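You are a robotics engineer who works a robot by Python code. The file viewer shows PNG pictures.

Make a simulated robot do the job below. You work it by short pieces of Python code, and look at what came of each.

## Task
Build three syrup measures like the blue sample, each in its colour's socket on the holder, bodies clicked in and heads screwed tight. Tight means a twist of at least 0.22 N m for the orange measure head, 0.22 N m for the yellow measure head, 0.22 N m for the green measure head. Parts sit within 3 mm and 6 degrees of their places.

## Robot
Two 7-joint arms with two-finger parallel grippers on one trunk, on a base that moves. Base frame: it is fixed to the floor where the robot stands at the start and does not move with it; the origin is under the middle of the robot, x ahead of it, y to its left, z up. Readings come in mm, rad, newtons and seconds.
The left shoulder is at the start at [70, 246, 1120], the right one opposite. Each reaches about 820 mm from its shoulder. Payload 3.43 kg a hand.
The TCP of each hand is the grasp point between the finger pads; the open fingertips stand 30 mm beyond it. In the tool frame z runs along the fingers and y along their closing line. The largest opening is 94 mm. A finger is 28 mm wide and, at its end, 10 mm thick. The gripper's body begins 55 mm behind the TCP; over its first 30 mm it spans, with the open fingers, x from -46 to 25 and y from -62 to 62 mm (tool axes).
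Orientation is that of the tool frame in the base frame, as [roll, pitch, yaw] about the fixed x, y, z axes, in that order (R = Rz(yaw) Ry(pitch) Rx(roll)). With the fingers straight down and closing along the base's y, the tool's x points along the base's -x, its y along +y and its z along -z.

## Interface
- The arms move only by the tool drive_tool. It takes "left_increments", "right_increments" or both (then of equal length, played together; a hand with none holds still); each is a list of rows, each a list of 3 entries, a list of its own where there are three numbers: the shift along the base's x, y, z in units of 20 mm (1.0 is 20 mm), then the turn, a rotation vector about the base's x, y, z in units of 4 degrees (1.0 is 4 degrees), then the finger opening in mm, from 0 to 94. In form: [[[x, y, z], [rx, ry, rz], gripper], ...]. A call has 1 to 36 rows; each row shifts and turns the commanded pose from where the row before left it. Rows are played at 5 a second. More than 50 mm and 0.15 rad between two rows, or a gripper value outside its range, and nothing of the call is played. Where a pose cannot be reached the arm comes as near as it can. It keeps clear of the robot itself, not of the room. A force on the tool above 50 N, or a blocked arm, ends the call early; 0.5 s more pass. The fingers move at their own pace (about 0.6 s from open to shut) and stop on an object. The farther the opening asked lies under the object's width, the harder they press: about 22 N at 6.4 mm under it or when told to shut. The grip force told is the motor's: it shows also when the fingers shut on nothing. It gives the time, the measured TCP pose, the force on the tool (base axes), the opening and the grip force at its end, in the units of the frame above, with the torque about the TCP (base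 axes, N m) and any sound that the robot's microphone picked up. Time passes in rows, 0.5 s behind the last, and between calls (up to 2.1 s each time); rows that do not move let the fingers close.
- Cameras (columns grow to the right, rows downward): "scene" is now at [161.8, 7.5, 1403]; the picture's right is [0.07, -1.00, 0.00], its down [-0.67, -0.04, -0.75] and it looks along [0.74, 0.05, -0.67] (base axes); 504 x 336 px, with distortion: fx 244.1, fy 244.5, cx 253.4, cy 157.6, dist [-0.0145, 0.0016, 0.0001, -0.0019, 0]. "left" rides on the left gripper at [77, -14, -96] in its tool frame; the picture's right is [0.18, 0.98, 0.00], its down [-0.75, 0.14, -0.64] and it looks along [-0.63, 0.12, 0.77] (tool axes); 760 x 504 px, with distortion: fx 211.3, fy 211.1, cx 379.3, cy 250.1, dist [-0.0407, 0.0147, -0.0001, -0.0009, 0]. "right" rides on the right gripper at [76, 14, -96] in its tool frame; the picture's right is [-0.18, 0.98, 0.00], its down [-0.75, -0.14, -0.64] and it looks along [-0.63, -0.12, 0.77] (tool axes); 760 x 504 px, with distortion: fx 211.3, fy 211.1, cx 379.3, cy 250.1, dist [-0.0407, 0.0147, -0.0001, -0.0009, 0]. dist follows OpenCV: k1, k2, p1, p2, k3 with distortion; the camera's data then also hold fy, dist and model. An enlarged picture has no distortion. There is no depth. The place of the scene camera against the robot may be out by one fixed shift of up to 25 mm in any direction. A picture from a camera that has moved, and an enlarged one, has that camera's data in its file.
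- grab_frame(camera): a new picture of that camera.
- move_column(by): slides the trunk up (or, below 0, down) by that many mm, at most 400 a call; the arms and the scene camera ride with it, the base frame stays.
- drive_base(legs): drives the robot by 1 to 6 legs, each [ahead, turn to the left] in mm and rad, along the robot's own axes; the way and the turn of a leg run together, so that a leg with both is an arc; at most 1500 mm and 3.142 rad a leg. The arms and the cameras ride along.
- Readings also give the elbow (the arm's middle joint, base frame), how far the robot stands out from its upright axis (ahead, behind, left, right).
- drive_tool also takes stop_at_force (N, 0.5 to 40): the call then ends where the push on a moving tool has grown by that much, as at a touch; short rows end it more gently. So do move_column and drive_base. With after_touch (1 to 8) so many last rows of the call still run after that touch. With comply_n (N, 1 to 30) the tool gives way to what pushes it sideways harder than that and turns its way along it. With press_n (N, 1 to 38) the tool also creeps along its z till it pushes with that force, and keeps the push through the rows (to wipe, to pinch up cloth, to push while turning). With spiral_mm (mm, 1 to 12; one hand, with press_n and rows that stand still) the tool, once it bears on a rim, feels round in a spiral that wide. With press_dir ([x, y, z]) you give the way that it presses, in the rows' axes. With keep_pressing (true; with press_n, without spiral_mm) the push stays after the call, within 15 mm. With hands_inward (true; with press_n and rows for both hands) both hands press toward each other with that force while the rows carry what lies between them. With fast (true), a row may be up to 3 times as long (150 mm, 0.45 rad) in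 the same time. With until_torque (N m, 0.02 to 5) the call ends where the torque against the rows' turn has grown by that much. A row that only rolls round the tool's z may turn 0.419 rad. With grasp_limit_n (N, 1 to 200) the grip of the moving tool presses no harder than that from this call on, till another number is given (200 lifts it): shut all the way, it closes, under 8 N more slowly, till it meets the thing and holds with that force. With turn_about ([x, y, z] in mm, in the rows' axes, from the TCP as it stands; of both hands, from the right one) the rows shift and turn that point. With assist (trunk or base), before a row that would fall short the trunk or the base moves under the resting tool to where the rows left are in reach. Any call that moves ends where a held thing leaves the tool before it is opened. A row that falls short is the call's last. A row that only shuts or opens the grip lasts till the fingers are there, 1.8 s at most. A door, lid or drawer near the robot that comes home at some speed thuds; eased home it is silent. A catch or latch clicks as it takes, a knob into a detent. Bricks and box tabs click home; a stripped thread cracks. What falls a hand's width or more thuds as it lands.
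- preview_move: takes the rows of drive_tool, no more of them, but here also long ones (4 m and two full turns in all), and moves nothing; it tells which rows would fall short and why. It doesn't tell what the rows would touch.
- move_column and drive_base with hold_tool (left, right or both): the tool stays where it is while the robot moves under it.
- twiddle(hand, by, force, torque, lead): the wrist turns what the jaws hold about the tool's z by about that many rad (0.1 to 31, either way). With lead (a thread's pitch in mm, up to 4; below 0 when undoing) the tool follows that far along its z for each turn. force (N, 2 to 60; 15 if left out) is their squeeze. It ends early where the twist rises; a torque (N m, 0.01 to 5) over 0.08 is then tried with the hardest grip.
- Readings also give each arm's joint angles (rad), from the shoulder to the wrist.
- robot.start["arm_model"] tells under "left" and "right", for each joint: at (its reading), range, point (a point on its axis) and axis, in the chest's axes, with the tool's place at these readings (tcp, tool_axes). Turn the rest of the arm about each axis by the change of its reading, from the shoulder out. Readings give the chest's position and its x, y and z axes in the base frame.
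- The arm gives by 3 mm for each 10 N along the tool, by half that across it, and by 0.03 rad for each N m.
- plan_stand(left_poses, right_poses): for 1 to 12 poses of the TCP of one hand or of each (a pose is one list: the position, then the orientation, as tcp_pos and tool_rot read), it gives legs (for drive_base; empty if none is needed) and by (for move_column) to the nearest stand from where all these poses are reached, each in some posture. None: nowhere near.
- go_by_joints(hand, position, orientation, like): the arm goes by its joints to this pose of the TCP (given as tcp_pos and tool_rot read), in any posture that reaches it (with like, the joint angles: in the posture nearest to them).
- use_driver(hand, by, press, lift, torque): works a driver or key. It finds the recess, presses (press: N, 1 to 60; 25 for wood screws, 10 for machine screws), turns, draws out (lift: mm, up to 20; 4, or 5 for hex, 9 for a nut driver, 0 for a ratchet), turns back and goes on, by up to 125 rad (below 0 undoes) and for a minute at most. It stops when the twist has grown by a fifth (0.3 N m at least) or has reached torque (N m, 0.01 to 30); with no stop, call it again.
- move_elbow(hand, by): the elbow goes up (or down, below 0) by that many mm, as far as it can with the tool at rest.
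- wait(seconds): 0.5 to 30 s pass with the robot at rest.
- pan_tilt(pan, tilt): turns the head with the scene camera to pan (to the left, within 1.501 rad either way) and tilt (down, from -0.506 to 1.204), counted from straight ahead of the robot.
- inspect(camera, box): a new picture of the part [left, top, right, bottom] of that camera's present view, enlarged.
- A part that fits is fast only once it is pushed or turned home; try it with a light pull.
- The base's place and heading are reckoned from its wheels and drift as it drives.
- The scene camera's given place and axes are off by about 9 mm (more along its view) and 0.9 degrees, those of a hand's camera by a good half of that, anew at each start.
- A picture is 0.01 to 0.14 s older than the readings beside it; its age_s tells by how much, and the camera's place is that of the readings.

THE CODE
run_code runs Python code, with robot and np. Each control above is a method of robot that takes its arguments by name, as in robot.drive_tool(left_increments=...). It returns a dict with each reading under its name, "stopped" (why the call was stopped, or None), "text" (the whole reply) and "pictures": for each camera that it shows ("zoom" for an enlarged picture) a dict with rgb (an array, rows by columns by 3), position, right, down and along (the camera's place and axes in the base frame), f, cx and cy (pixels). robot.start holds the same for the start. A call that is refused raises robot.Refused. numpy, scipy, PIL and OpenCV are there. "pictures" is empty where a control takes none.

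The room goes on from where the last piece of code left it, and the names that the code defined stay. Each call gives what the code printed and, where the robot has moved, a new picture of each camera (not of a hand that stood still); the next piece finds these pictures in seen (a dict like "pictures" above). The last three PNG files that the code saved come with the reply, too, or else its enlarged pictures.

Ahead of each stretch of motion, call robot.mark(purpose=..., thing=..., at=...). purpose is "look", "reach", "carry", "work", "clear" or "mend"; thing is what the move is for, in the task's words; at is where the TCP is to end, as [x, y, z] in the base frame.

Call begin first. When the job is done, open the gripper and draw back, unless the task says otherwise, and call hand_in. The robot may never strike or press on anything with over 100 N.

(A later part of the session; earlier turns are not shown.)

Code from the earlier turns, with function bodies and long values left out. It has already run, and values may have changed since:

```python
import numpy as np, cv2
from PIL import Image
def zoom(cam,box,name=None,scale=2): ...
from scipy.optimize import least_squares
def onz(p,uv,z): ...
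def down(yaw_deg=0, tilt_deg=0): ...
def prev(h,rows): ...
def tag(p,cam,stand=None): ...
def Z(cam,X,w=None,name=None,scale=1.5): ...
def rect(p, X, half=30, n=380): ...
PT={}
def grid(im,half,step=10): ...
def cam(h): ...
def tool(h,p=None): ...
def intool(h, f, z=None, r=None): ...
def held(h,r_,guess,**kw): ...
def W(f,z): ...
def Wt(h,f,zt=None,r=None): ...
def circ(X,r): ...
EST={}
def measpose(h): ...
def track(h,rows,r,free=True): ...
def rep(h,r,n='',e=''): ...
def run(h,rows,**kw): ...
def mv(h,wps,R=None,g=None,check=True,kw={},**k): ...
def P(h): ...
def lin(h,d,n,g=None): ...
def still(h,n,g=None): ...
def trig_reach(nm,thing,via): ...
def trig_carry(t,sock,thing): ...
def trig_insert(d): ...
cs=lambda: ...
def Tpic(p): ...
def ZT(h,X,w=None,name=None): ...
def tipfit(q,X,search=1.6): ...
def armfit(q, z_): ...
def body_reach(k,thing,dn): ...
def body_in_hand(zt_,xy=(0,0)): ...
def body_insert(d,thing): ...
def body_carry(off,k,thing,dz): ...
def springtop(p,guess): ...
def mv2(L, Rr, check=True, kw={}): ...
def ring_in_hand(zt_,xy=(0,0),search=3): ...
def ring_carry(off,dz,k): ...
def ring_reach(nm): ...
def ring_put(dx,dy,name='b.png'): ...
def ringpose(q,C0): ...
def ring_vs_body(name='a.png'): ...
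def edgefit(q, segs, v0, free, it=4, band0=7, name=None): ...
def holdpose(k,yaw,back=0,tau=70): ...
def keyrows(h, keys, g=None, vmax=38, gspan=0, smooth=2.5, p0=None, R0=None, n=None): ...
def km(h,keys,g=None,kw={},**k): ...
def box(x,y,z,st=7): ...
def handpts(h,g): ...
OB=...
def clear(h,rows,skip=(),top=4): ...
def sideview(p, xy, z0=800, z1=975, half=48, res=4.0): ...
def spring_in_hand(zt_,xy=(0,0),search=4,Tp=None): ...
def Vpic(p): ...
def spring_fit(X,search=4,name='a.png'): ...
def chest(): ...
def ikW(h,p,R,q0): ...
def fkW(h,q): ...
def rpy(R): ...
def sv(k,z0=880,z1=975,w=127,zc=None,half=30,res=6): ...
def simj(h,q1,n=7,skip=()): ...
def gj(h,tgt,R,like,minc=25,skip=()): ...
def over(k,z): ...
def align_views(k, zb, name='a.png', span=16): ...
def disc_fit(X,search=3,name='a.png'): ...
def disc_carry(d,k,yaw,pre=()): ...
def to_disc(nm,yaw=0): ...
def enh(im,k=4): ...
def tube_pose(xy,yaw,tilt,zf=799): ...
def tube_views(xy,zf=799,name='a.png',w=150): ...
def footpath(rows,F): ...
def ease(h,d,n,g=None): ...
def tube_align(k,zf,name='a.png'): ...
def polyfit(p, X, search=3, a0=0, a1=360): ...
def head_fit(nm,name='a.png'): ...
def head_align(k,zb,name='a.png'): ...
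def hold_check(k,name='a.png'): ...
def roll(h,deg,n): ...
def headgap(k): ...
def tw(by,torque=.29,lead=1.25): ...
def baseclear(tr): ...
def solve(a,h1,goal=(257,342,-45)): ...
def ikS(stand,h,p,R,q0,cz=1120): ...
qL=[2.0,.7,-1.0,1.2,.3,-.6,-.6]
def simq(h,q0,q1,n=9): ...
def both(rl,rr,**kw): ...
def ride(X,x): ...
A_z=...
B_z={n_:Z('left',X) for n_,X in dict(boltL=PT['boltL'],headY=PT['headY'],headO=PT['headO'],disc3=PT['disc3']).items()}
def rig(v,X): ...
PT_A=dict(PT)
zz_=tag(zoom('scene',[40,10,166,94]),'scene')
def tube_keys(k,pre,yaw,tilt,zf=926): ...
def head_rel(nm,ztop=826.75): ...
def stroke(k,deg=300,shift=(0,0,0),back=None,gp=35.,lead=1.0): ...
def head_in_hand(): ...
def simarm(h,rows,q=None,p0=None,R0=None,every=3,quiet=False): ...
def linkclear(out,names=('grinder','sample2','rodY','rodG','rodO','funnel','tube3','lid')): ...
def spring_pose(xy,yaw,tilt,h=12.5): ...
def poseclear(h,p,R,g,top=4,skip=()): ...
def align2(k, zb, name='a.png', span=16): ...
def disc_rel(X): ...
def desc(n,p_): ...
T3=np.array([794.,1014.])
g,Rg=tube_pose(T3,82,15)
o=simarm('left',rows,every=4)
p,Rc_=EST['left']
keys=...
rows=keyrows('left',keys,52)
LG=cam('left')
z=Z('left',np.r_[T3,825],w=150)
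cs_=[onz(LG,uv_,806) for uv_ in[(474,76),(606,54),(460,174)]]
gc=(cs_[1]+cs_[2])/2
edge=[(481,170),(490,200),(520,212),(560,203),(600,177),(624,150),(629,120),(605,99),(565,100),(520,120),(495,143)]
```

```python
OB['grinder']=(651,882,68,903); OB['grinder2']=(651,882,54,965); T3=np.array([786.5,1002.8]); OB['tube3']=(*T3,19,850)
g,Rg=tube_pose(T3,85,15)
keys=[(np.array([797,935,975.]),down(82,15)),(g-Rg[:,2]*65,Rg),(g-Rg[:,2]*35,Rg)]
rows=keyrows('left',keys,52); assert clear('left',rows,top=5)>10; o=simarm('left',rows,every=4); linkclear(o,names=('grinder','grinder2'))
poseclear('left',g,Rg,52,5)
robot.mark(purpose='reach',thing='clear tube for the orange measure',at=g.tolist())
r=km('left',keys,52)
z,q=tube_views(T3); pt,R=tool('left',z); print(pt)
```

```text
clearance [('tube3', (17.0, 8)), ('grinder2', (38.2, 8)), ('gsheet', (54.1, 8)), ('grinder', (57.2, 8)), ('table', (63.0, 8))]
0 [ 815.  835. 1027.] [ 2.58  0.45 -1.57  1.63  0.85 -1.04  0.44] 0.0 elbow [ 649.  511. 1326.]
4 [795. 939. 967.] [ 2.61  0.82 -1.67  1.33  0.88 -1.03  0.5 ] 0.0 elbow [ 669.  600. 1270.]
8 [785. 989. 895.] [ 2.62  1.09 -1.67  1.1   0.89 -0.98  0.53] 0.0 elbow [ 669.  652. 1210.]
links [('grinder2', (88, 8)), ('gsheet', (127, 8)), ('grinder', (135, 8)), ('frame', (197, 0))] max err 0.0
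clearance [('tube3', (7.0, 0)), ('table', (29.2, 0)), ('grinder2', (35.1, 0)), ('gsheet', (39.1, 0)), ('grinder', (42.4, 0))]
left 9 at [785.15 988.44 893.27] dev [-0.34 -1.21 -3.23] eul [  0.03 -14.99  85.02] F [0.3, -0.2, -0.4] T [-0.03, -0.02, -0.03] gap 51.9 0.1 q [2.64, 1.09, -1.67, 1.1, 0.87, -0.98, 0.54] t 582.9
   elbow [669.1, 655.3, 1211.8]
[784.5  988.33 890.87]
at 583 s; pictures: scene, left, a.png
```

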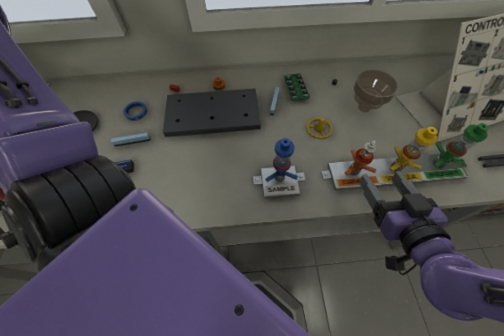

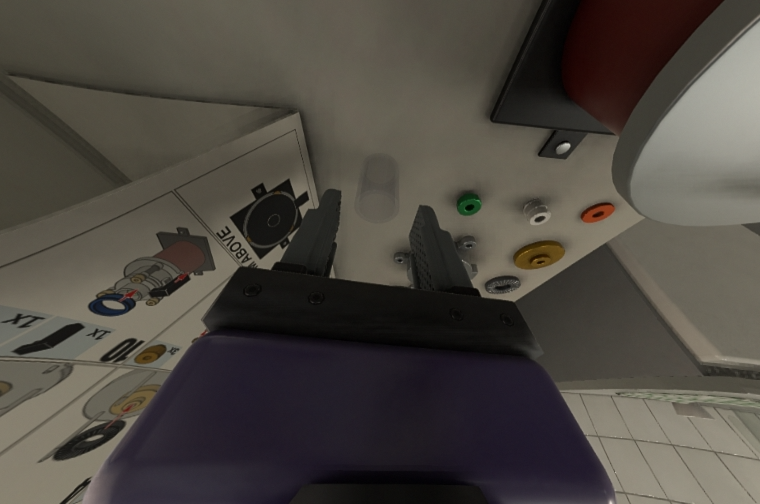

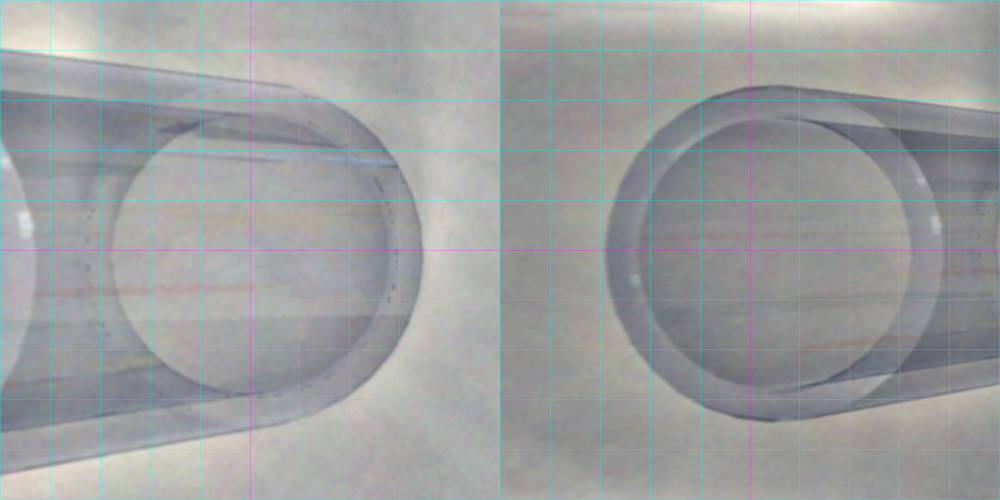

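```python
T3=np.array([786.1,1004.0]); g,Rg=tube_pose(T3,85,15); d=g-np.r_[pt[:2],892.8]; print(d)
r=run('left',ease('left',d,5)+still('left',3,29.5))
z,q=tube_views(T3); pt,R=tool('left',z); print(pt)
```

```text
[  1.18  10.82 -32.05]
left 8 at [785.87 999.   861.76] dev [-1.15 -0.65  1.35] eul [  0.03 -14.98  85.04] F [-0.4, 0.7, 0.3] T [-0.02, 0.0, -0.01] gap 33.8 12.8 q [2.62, 1.19, -1.64, 1.01, 0.85, -0.96, 0.55] t 585.2
   stopped: None {'left_mean force': [0.55, 0.09, 0.54]}
[785.46 997.92 862.34]
at 585 s; pictures: scene, left, a.png
```

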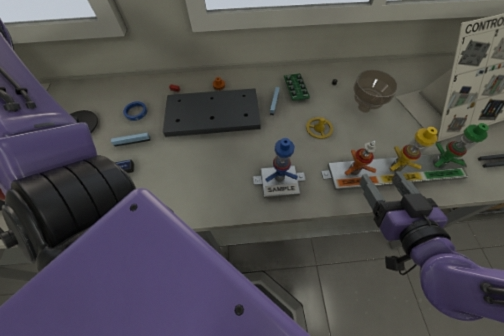

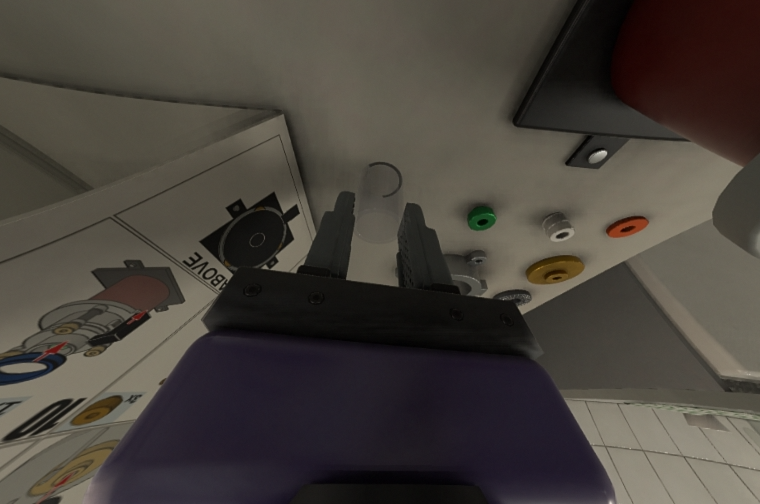

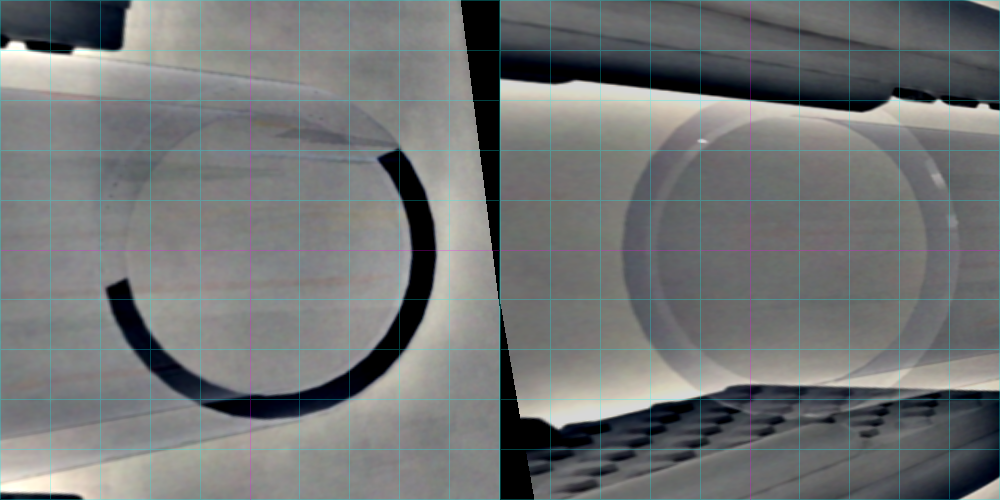

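```python
TF=R.T@(np.array([785.8,1002.3,799])-pt); print(TF); OB.pop('tube3',None)
p,Rc_=EST['left']
keys,tg=tube_keys('O',[(p+[0,-10,55],Rc_),(np.array([800,915,990.]),down(80,15)),(np.array([818,700,1040.]),down(45,15)),(np.array([805,420,1050.]),down(-10,15)),(np.array([745,190,1052.]),down(-60,15))],-88.4,15)
rows=keyrows('left',keys); print(len(rows),tg); c_=clear('left',rows,top=7); prev('left',rows); linkclear(simarm('left',rows,quiet=True),names=('grinder','grinder2','sample2'))
fp=footpath(rows,TF); print(np.round(fp[-8:]-np.r_[PT['sockO'][:2],0],1)); print(np.round(fp[:6],1))
poseclear('left',tg-[0,0,41],down(-88.4,15),52,5)
```

```text
[12.1  -0.04 62.33]
33 [637.3   30.02 989.34]
clearance [('rodO', (22.2, 32)), ('table', (32.5, 0)), ('grinder2', (36.7, 0)), ('discO', (37.1, 32)), ('springO', (43.1, 32)), ('grinder', (45.0, 0)), ('gsheet', (50.9, 0))]
left hand would fall short: row 20, 21, 22, 23, 24, 25, 26, 27, 28, 29, 30 (row 20: the arm would meet the robot's body; short by 22.0 mm and 0.087 rad; another posture of the arm reaches the last pose; with assist the robot looks for a place from which the rows are in reach)
links [('grinder2', (69, 0)), ('grinder', (114, 0)), ('gsheet', (115, 0)), ('sample2', (185, 32))] max err 19.2
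[[ 92.9 138.6 988.5]
 [ 71.1 107.3 988.4]
 [ 48.5  76.3 988.1]
 [ 27.2  45.  985. ]
 [ 10.2  17.8 974.1]
 [  1.6   2.8 951.8]
 [  0.   -0.  932.6]
 [  0.   -0.  926. ]]
[[ 786.3 1002.1  805.5]
 [ 786.5  997.1  827. ]
 [ 788.6  982.6  858. ]
 [ 792.9  959.8  886.6]
 [ 797.9  931.9  911.2]
 [ 802.3  900.1  928.8]]
clearance [('discO', (13.7, 0)), ('springO', (19.4, 0)), ('rodO', (23.0, 0)), ('flangeO', (25.7, 0)), ('other', (33.0, 0))]
at 585 s; pictures: scene
```

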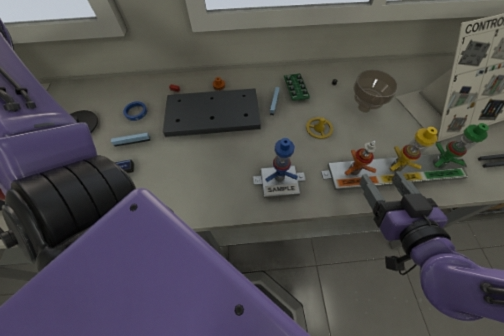

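```python
keys,tg=tube_keys('O',[(p+[0,-10,55],Rc_),(np.array([805,915,985.]),down(80,15)),(np.array([860,700,1015.]),down(42,15)),(np.array([880,440,1020.]),down(-15,15)),(np.array([800,200,1035.]),down(-62,15))],-88.4,15)
rows=keyrows('left',keys); print(len(rows),tg); c_=clear('left',rows,top=7); prev('left',rows); o=simarm('left',rows,every=4); linkclear(o,names=('grinder','grinder2','sample2'))
fp=footpath(rows,TF); print(np.round(fp[-8:]-np.r_[PT['sockO'][:2],0],1))
```

```text
35 [637.3   30.02 989.34]
clearance [('rodO', (22.2, 34)), ('table', (32.5, 0)), ('grinder2', (36.7, 0)), ('discO', (37.1, 34)), ('springO', (43.1, 34)), ('grinder', (45.0, 0)), ('gsheet', (50.9, 0))]
every row is in reach
0 [786. 998. 869.] [ 2.63  1.17 -1.65  1.03  0.85 -0.96  0.54] 0.0 elbow [ 666.  666. 1191.]
4 [801. 929. 969.] [ 2.62  0.79 -1.65  1.35  0.85 -1.02  0.5 ] 0.0 elbow [ 667.  595. 1276.]
8 [ 836.  793. 1002.] [ 2.63  0.4  -1.45  1.72  0.79 -0.9   0.24] 0.0 elbow [ 639.  504. 1335.]
12 [ 864.  652. 1016.] [ 2.69  0.13 -1.2   1.93  0.74 -0.83  0.01] 0.0 elbow [ 593.  446. 1366.]
16 [ 874.  512. 1019.] [ 2.78  0.   -0.9   2.01  0.69 -0.8  -0.22] 0.0 elbow [ 554.  424. 1380.]
20 [ 858.  374. 1024.] [ 2.84 -0.07 -0.58  2.01  0.67 -0.82 -0.38] 0.0 elbow [ 529.  410. 1385.]
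24 [ 811.  233. 1033.] [ 2.84 -0.12 -0.26  1.92  0.67 -0.88 -0.49] 0.0 elbow [ 515.  390. 1382.]
28 [ 715.  123. 1045.] [ 2.89 -0.24  0.04  1.87  0.71 -0.94 -0.46] 0.0 elbow [ 476.  368. 1380.]
32 [ 639.   33. 1015.] [ 2.78 -0.35  0.24  1.72  0.72 -0.91 -0.48] 0.0 elbow [ 469.  325. 1357.]
34 [637.  30. 989.] [ 2.73 -0.35  0.26  1.73  0.69 -0.84 -0.51] 0.0 elbow [ 479.  317. 1350.]
links [('grinder2', (69, 0)), ('grinder', (114, 0)), ('gsheet', (115, 0)), ('frame', (177, 17))] max err 0.0
[[107.3 118.7 978.4]
 [ 79.   93.2 981.7]
 [ 52.3  68.8 984.6]
 [ 27.3  41.1 983.6]
 [  9.9  17.2 973.6]
 [  1.5   2.6 951.2]
 [  0.   -0.  932.9]
 [  0.   -0.  926. ]]
at 585 s; pictures: scene
```

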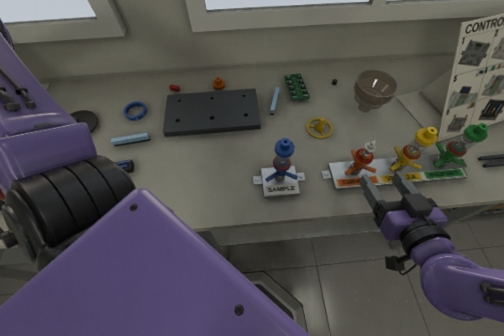

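```python
robot.mark(purpose='carry',thing='clear tube for the orange measure',at=(tg-[0,0,41]).tolist())
r=km('left',keys)
tube_align('O',927)
```

```text
left 35 at [637.11  30.01 990.05] dev [-0.48 -0.03  1.77] eul [ -0.01 -15.08 -88.44] F [-0.9, 0.5, 0.2] T [0.02, -0.05, 0.01] gap 33.8 12.9 q [2.68, -0.17, 0.38, 1.74, 0.34, -0.78, -0.3] t 592.6
   elbow [522.5, 340.4, 1358.9]
12 px/mm | side view right = [-0.04 -1.  ] | left view right = [-1.   -0.03]
at 593 s; pictures: scene, left, a.png
```

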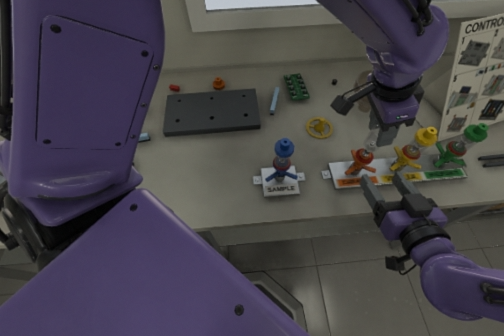

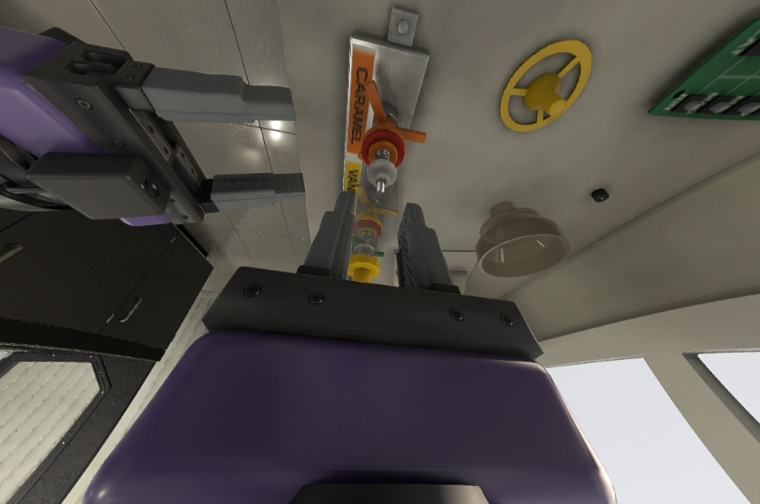

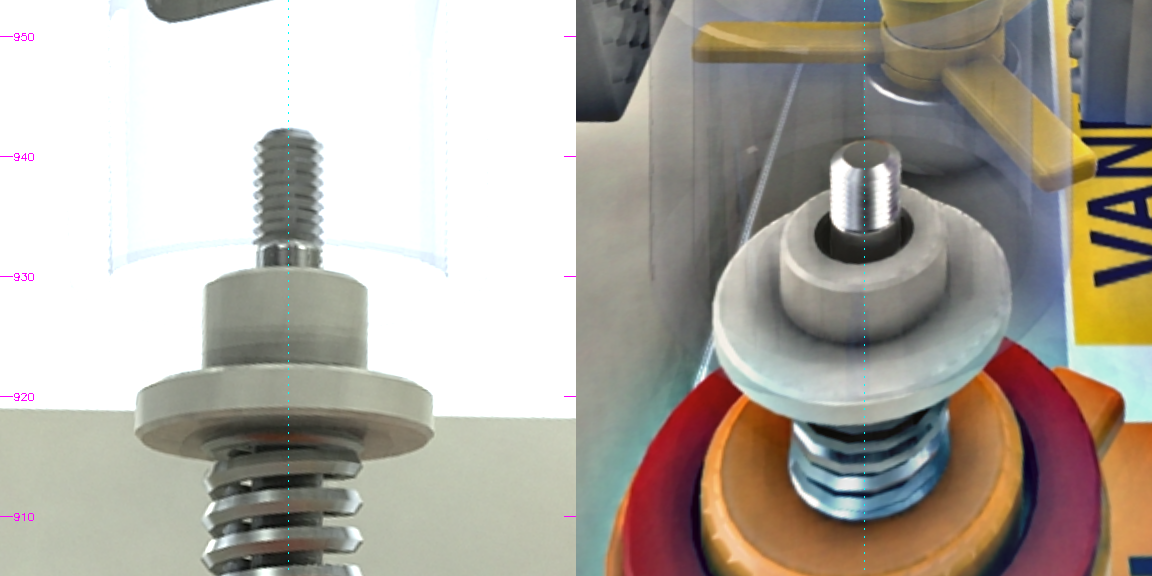

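```python
r=run('left',lin('left',[-.2,-1.0,-2],1)+ease('left',[0,0,-31.5],6),stop_at_force=5)
tube_align('O',897)
```

```text
left 7 at [637.26  28.97 956.53] dev [ 0.89 -0.12 -0.05] eul [ -0.03 -15.14 -88.45] F [0.1, 0.8, -0.4] T [0.02, 0.02, 0.0] gap 33.8 12.8 q [2.61, -0.19, 0.37, 1.75, 0.31, -0.68, -0.33] t 594.6
12 px/mm | side view right = [-0.04 -1.  ] | left view right = [-1.   -0.03]
at 595 s; pictures: scene, left, a.png
```

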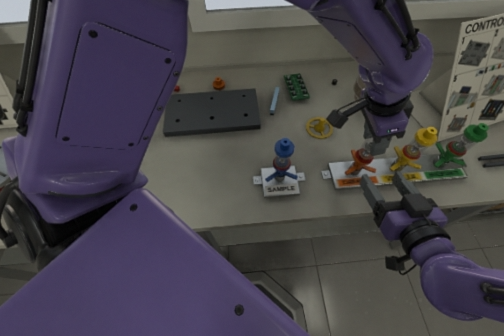

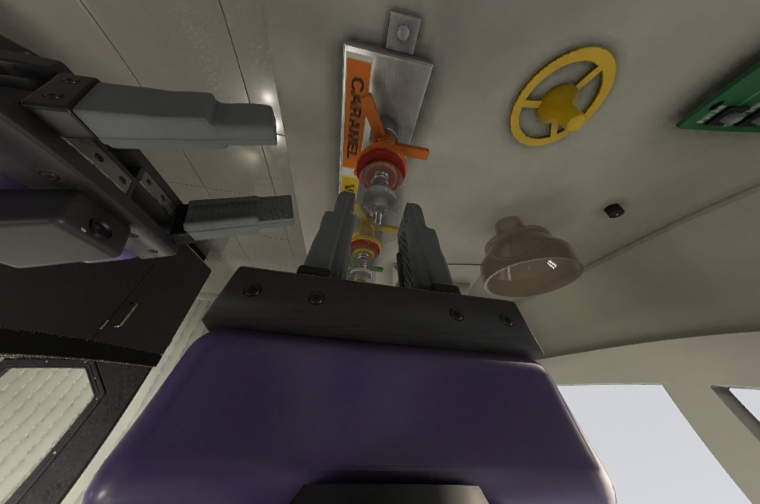

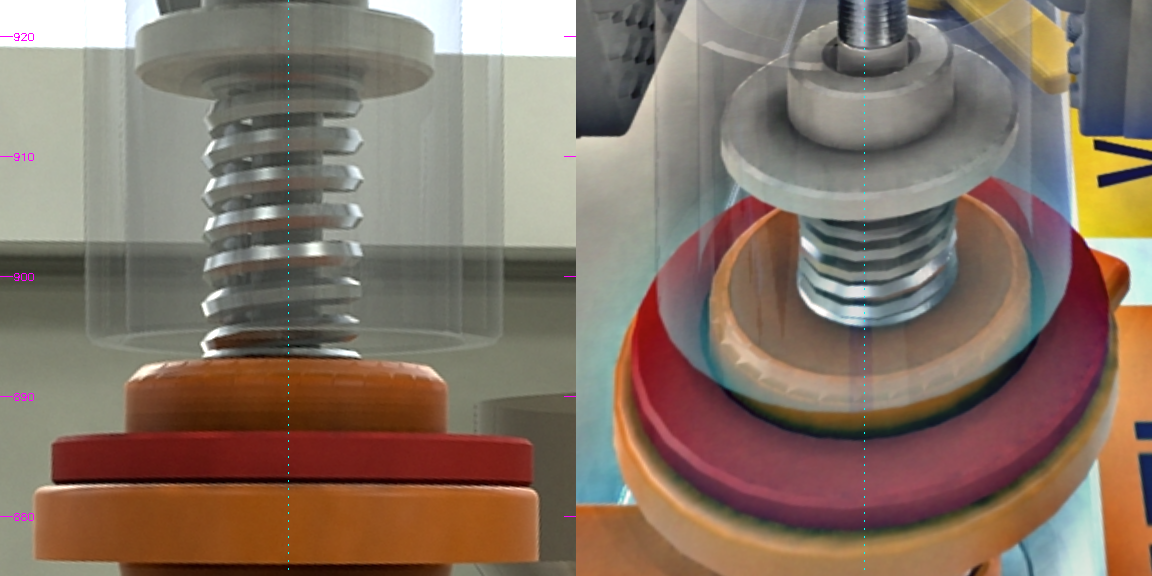

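```python
r=run('left',lin('left',[-.45,.5,-.8],1)+lin('left',[0,0,-7.7],4),stop_at_force=4)
tube_align('O',892)
```

```text
left 5 at [637.14  29.67 948.66] dev [0.82 0.52 1.57] eul [ -0.05 -15.17 -88.47] F [-0.1, 0.1, 0.1] T [-0.01, -0.01, 0.0] gap 33.8 13.2 q [2.59, -0.19, 0.36, 1.75, 0.3, -0.66, -0.34] t 596.0
12 px/mm | side view right = [-0.04 -1.  ] | left view right = [-1.   -0.03]
at 596 s; pictures: scene, left, a.png
```

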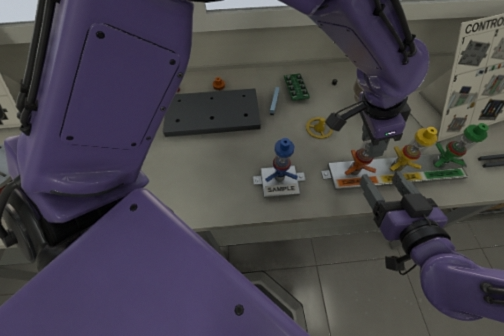

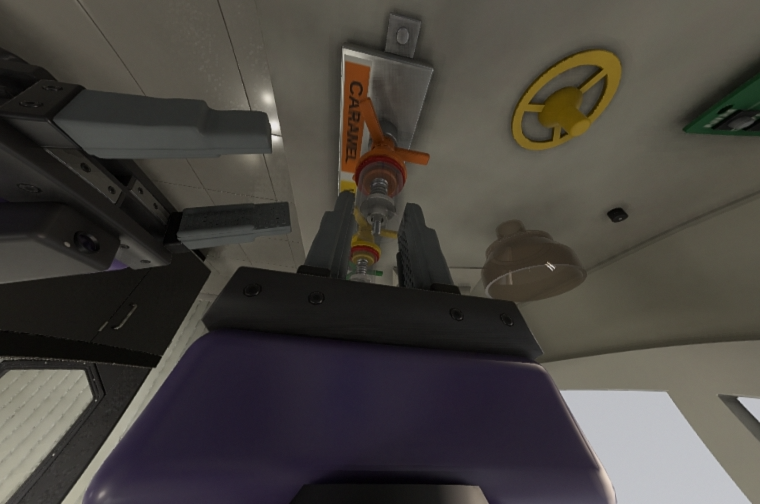

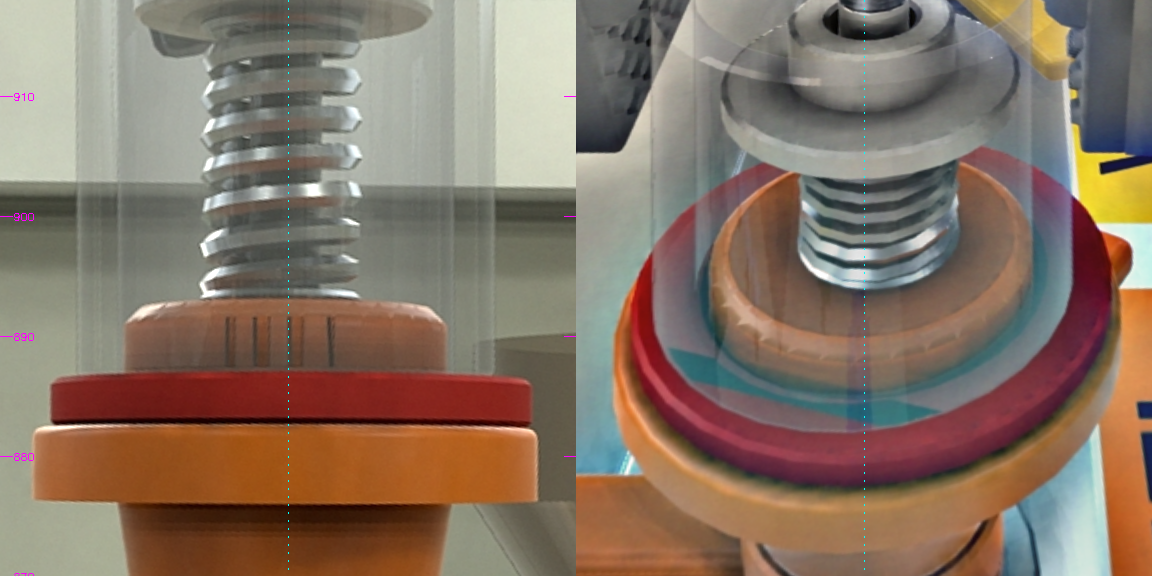

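```python
X=PT['headO']; print(X)
print(polyfit(B_z['headO'],np.r_[X[:2],799],2,110,290),polyfit(A_z['headO'],np.r_[PT_A['headO'][:2],799],2,130,310))
Image.fromarray(np.hstack([grid(rect(B_z['headO'],np.r_[X[:2],z_],28,500),28,5) for z_ in(810.5,799)])).save('a.png')
sc4=tag(robot.grab_frame(camera='scene')['pictures']['scene'],'scene'); zf=tag(zoom('scene',[160,0,286,84]),'scene'); Image.fromarray(np.clip(zf['rgb']*1.4,0,255).astype(np.uint8)).save('b.png')
```

```text
[990.07 382.84 826.75]
(array([988.47, 382.42, 799.  ]), np.float64(19.981718484164343), np.float64(21.405290895597062), 0.8444444444444444) (array([993.36, 368.37, 799.  ]), np.float64(19.932653161277365), np.float64(20.943634948905505), 0.8944444444444445)
at 596 s; pictures: a.png, b.png
```

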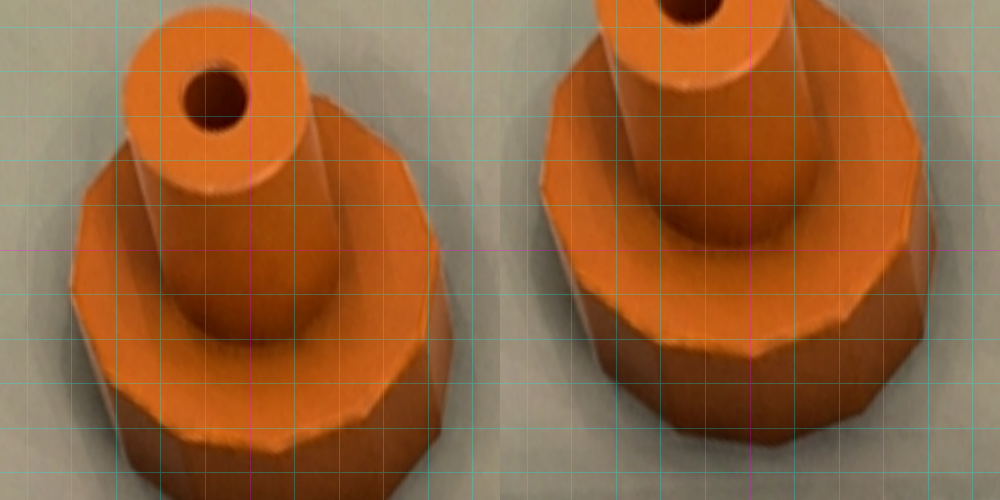

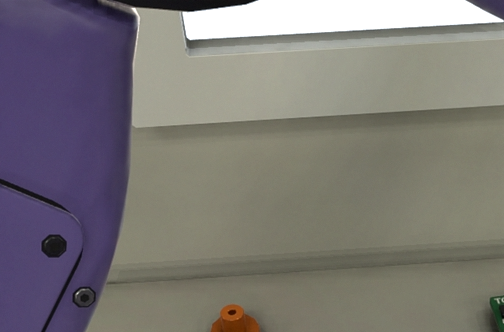

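```python
for uv_ in[(140,126),(300,117)]: print('frame edge if at z=946',onz(zf,uv_,946))
print('left frame',onz(zz_,(340,112),946))
PT['headO'][:2]=[989.2,382.6]; OB['headO']=(989.2,382.6,21,828); OB['rodO']=(*PT['sockO'][:2],18,940); OB['plate']=(880,420,80,815)
p,Rc_=EST['left']; Rh=down(-8.5); g=np.r_[PT['headO'][:2],862]
keys=[(p+[0,8,50],Rc_),(np.array([745,130,1015.]),down(-70,10)),(np.array([890,290,975.]),down(-28,3)),(g+[-14,-10,60],Rh),(g+[0,0,25],Rh),(g,Rh)]
rows=still('left',1,60)+keyrows('left',keys,60); print(len(rows)); clear('left',rows,top=7); prev('left',rows); o=simarm('left',rows,every=5); linkclear(o)
```

```text
frame edge if at z=946 [1062.58  440.99  946.  ]
frame edge if at z=946 [1065.89  317.95  946.  ]
left frame [1054.55  648.02  946.  ]
20
clearance [('headO', (9.8, 19)), ('rodO', (10.7, 2)), ('frame', (15.7, 19)), ('discO', (17.5, 0)), ('springO', (23.2, 0)), ('plate', (26.2, 19)), ('flangeO', (27.1, 0))]
every row is in reach
0 [637.  30. 949.] [ 2.59 -0.2   0.36  1.75  0.31 -0.66 -0.34] 0.0 elbow [ 533.  321. 1341.]
5 [ 703.   94. 1009.] [ 2.74 -0.09  0.21  1.8   0.34 -0.87 -0.23] 0.0 elbow [ 532.  369. 1369.]
10 [830. 224. 992.] [ 2.66  0.02 -0.16  1.75  0.38 -0.96 -0.03] 0.0 elbow [ 574.  386. 1359.]
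15 [952. 350. 936.] [ 2.36  0.25 -0.43  1.39  0.47 -1.1   0.22] 0.0 elbow [ 664.  404. 1295.]
19 [989. 383. 862.] [ 2.12  0.38 -0.41  1.18  0.49 -1.08  0.23] 0.0 elbow [ 707.  413. 1231.]
links [('frame', (19, 18)), ('wall', (54, 18)), ('rodO', (140, 0)), ('sample2', (150, 0))] max err 0.0
at 596 s; pictures: scene
```

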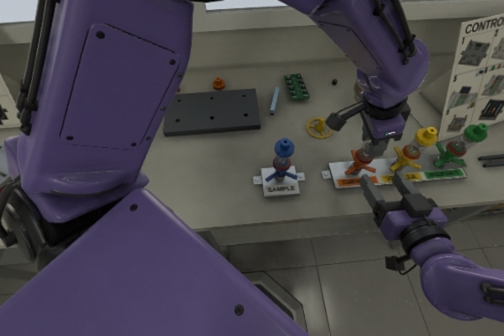

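```python
robot.mark(purpose='reach',thing='orange measure head',at=np.r_[PT['headO'][:2],831.5].tolist())
r=run('left',rows); print(r['left_elbow'])
d=head_rel('headO'); print(d)
z=Z('left',PT['headO']-[0,0,12]); Image.fromarray(np.clip(z['rgb']*1.6,0,255).astype(np.uint8)).save('a.png')
Image.fromarray(sv('O',860,950,w=200,half=40,res=6)).save('b.png')
```

```text
left 20 at [988.83 383.   861.25] dev [-0.93  1.   -1.89] eul [ 0.02  0.05 -8.45] F [-0.4, -0.5, -0.4] T [0.01, 0.0, -0.01] gap 60.1 0.1 q [2.13, 0.39, -0.4, 1.18, 0.47, -1.08, 0.24] t 600.8
[709.9, 414.9, 1230.9]
hole [  1.97   0.15 -33.28] foot [  1.75   0.14 -61.03] flat 21.25695620219084 yaw 21.644496949115833 0.90625
[  1.75   0.14 -28.53]
at 601 s; pictures: scene, left, a.png, b.png
```

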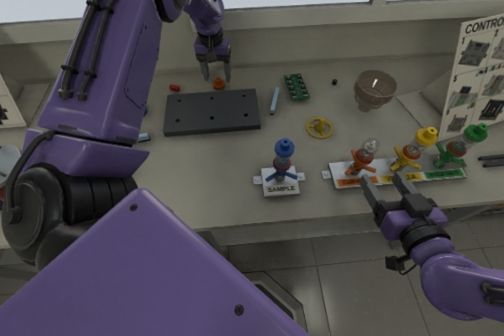

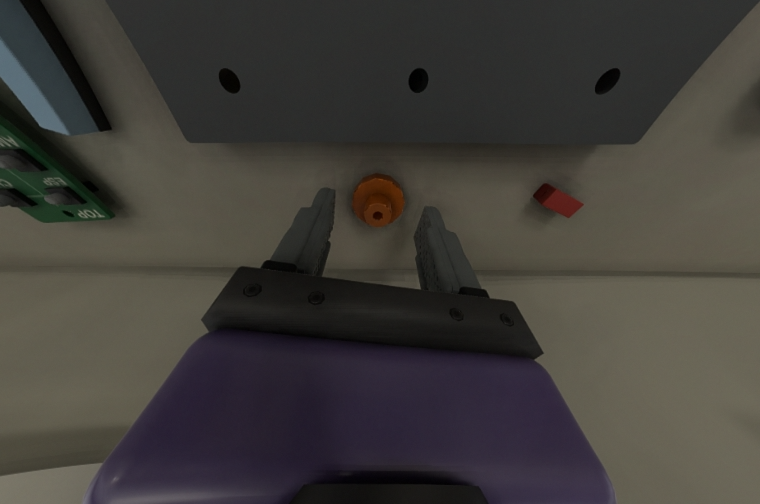

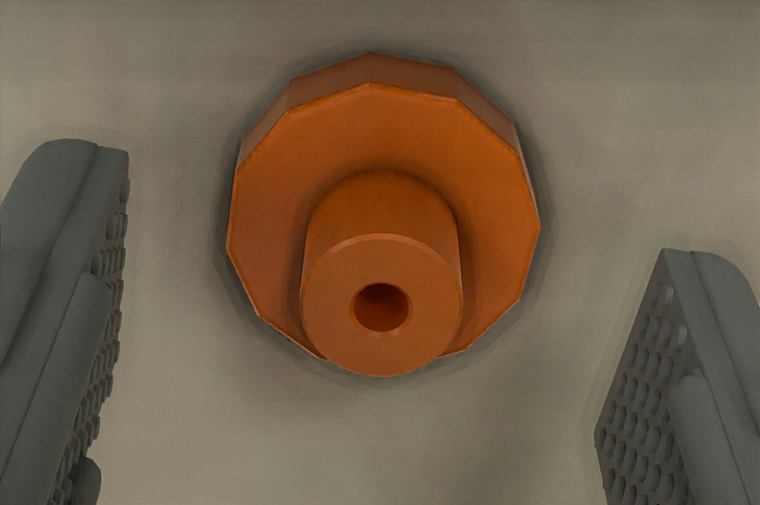

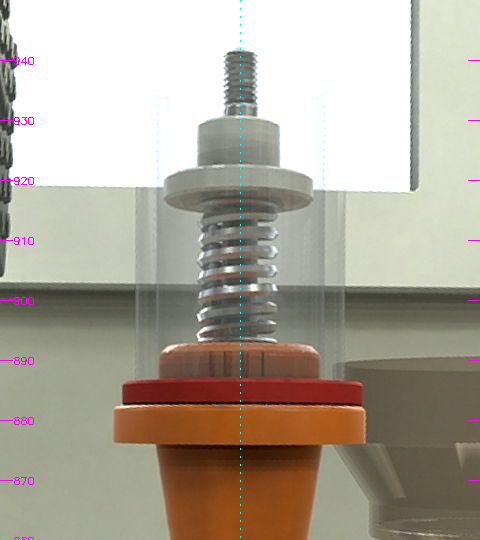

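```python
r=run('left',ease('left',[2.0,.1,-29.7],5)+still('left',3,0)); head_in_hand()
OB.pop('headO',None)
p,Rc_=EST['left']; Rp=down(-88.4); tg=over('O',980)+[0,0,0]
keys=[(p+[-8,-4,60],Rc_),(np.array([890,290,975.]),down(-28)),(np.array([745,130,1008.]),down(-70)),(tg+[6,7,18],Rp),(tg,Rp)]
rows=keyrows('left',keys); print(len(rows)); clear('left',rows,top=6); prev('left',rows); print((footpath(rows,np.array([0,0,32.5]))[-5:]-np.r_[PT['sockO'][:2],0]).round(1)); linkclear(simarm('left',rows,quiet=True))
```

```text
left 8 at [991.04 383.93 831.85] dev [0.53 2.07 0.75] eul [ 0.01  0.09 -8.47] F [-0.4, 1.0, 0.2] T [0.0, 0.0, 0.01] gap 40.0 21.9 q [2.05, 0.41, -0.37, 1.13, 0.47, -1.04, 0.22] t 603.1
   stopped: None {'left_mean force': [-0.38, 0.17, 0.43]}
hole [-1.33 -0.05 -4.7 ] 3.34 foot [ -1.39  -0.11 -32.5 ] flat 3.6
19
clearance [('table', (5.0, 0)), ('rodO', (10.0, 18)), ('frame', (13.9, 0)), ('plate', (20.0, 1)), ('discO', (30.0, 18)), ('springO', (35.0, 18))]
every row is in reach
[[ 61.6  60.3 971. ]
 [ 34.4  34.2 968. ]
 [ 13.5  13.8 960. ]
 [  2.3   2.6 952.2]
 [  0.   -0.  947.5]]
links [('frame', (18, 0)), ('wall', (53, 0)), ('rodY', (170, 18)), ('rodO', (175, 18))] max err 0.0
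at 603 s; pictures: scene, left, 1405_zoom.png
```

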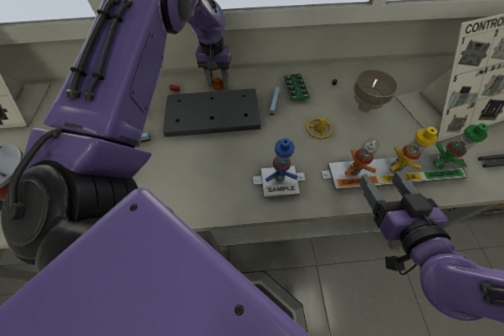

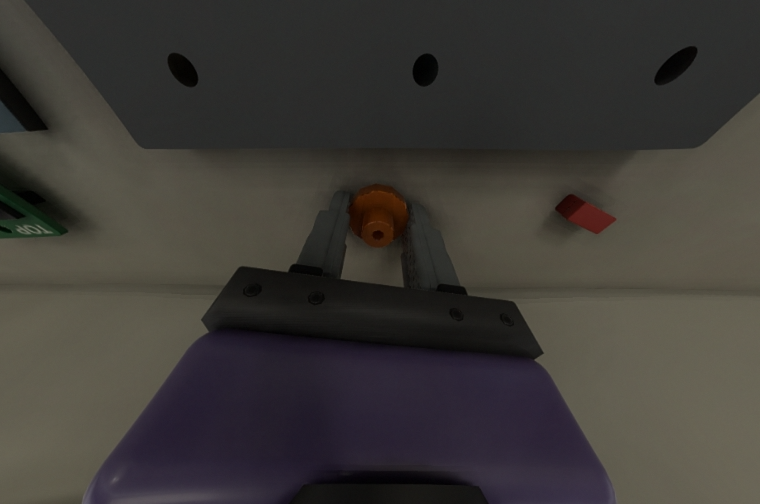

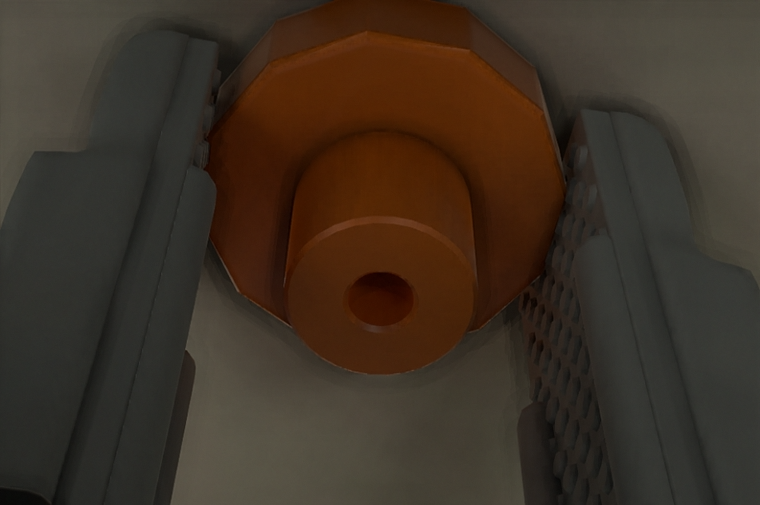

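```python
tg=over('O',979)+[0,-1.4,0]
keys=[(p+[-8,-4,60],Rc_),(np.array([890,290,975.]),down(-28)),(np.array([745,130,1008.]),down(-70)),(tg+[6,7,18],Rp),(tg,Rp)]
robot.mark(purpose='carry',thing='orange measure head',at=over('O',972).tolist())
r=km('left',keys)
head_align('O',947)
```

```text
left 19 at [636.91  23.86 978.84] dev [-1.18 -0.8  -0.39] eul [  0.04  -0.03 -88.45] F [-0.5, 0.5, -0.6] T [0.0, 0.0, -0.03] gap 40.0 21.9 q [2.51, -0.2, 0.44, 1.49, 0.2, -1.17, 0.04] t 607.5
   elbow [542.5, 305.5, 1323.7]
12 px/mm | side view right = [-0.04 -1.  ] | left view right = [-1.   -0.02]
ring foot in hand frame [  1.8    2.26 -97.11] 0.4666666666666667
at 608 s; pictures: scene, left, a.png
```

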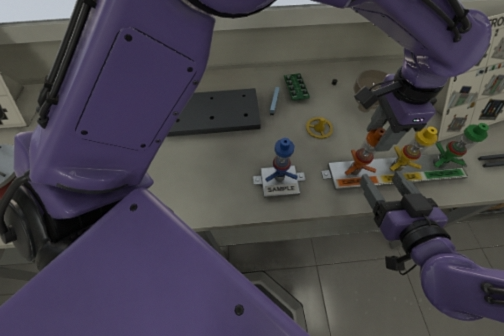

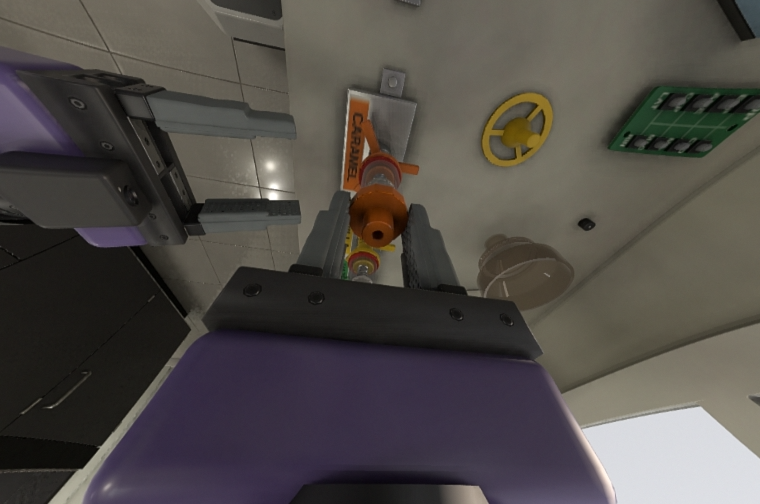

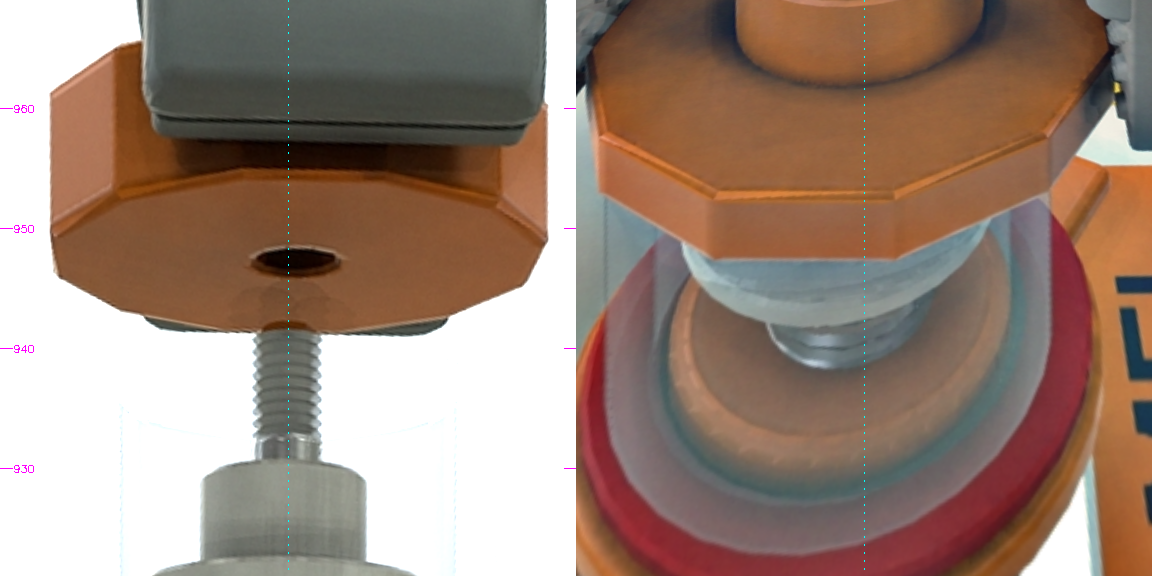

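```python
r=run('left',lin('left',[1.9,.65,-3.8],2))
head_align('O',944)
```

```text
left 2 at [638.62  24.37 974.88] dev [-0.46 -0.35 -0.4 ] eul [  0.08  -0.04 -88.49] F [0.1, -1.3, -1.2] T [0.02, 0.04, 0.02] gap 40.0 21.8 q [2.5, -0.2, 0.43, 1.49, 0.19, -1.16, 0.04] t 608.3
12 px/mm | side view right = [-0.04 -1.  ] | left view right = [-1.   -0.02]
ring foot in hand frame [ -1.29  -1.3  -92.79] 0.875
at 608 s; pictures: scene, left, a.png
```

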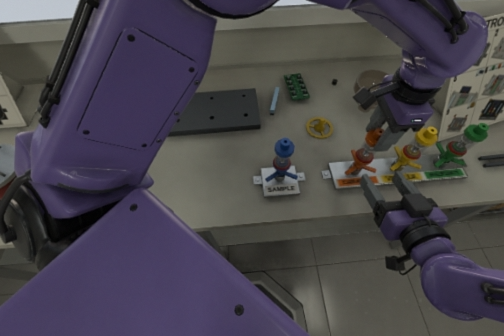

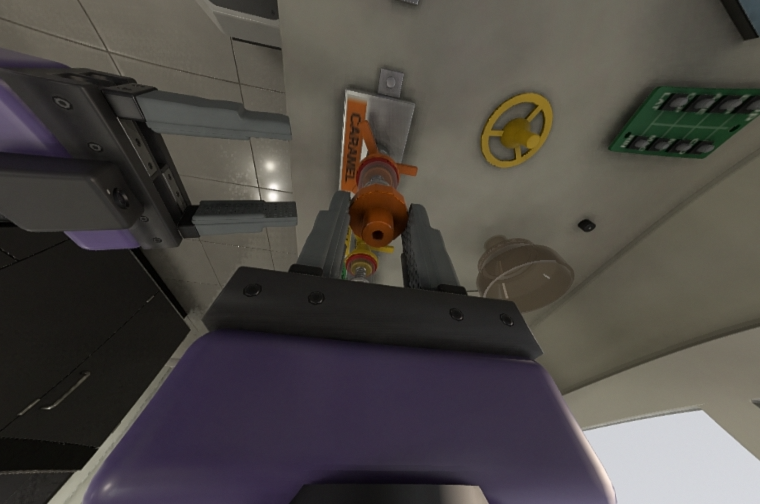

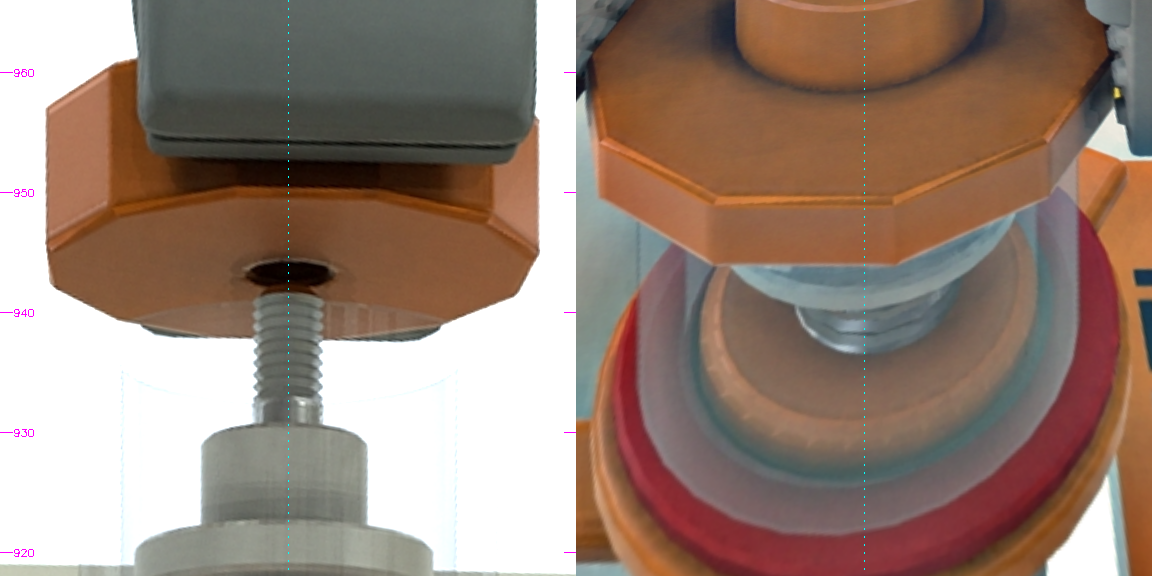

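```python
r=run('left',lin('left',[-.5,0,-1],1)+lin('left',[0,0,-4],4),stop_at_force=3)
head_align('O',941,'b.png')
hp,hR=holdpose('O',1.6); hp=hp+[0,.6,0]
d=hp-tool('right')[0]; print(d,hp-P('right'))
rows=ease('right',d,7); clear('right',rows,top=5); prev('right',rows)
```

```text
left 5 at [637.58  24.63 970.98] dev [-0.54  0.26  1.1 ] eul [  0.06  -0.03 -88.5 ] F [-0.6, 0.0, 0.7] T [0.03, 0.03, -0.02] gap 40.0 21.7 q [2.49, -0.2, 0.43, 1.49, 0.19, -1.16, 0.04] t 610.2
   stopped: stopped in row 5 (left hand): the force on the tool changed by as much as was asked; the commanded pose now lies on the row's line, as far along as the tool got {'stopped in row 5 (left hand)': "the force on the tool changed by as much as was asked; the commanded pose now lies on the row's line, as far along as the tool got"}
12 px/mm | side view right = [-0.04 -1.  ] | left view right = [-1.   -0.03]
ring foot in hand frame [  2.35   1.4  -90.17] 0.5
[ 81.83   3.48 -29.36] [ 80.41   2.75 -29.15]
clearance [('flangeO', (7.4, 6)), ('rodO', (10.7, 6)), ('discO', (16.2, 6)), ('trigO', (17.8, 6)), ('springO', (21.7, 6))]
every row is in reach
at 610 s; pictures: scene, left, b.png
```

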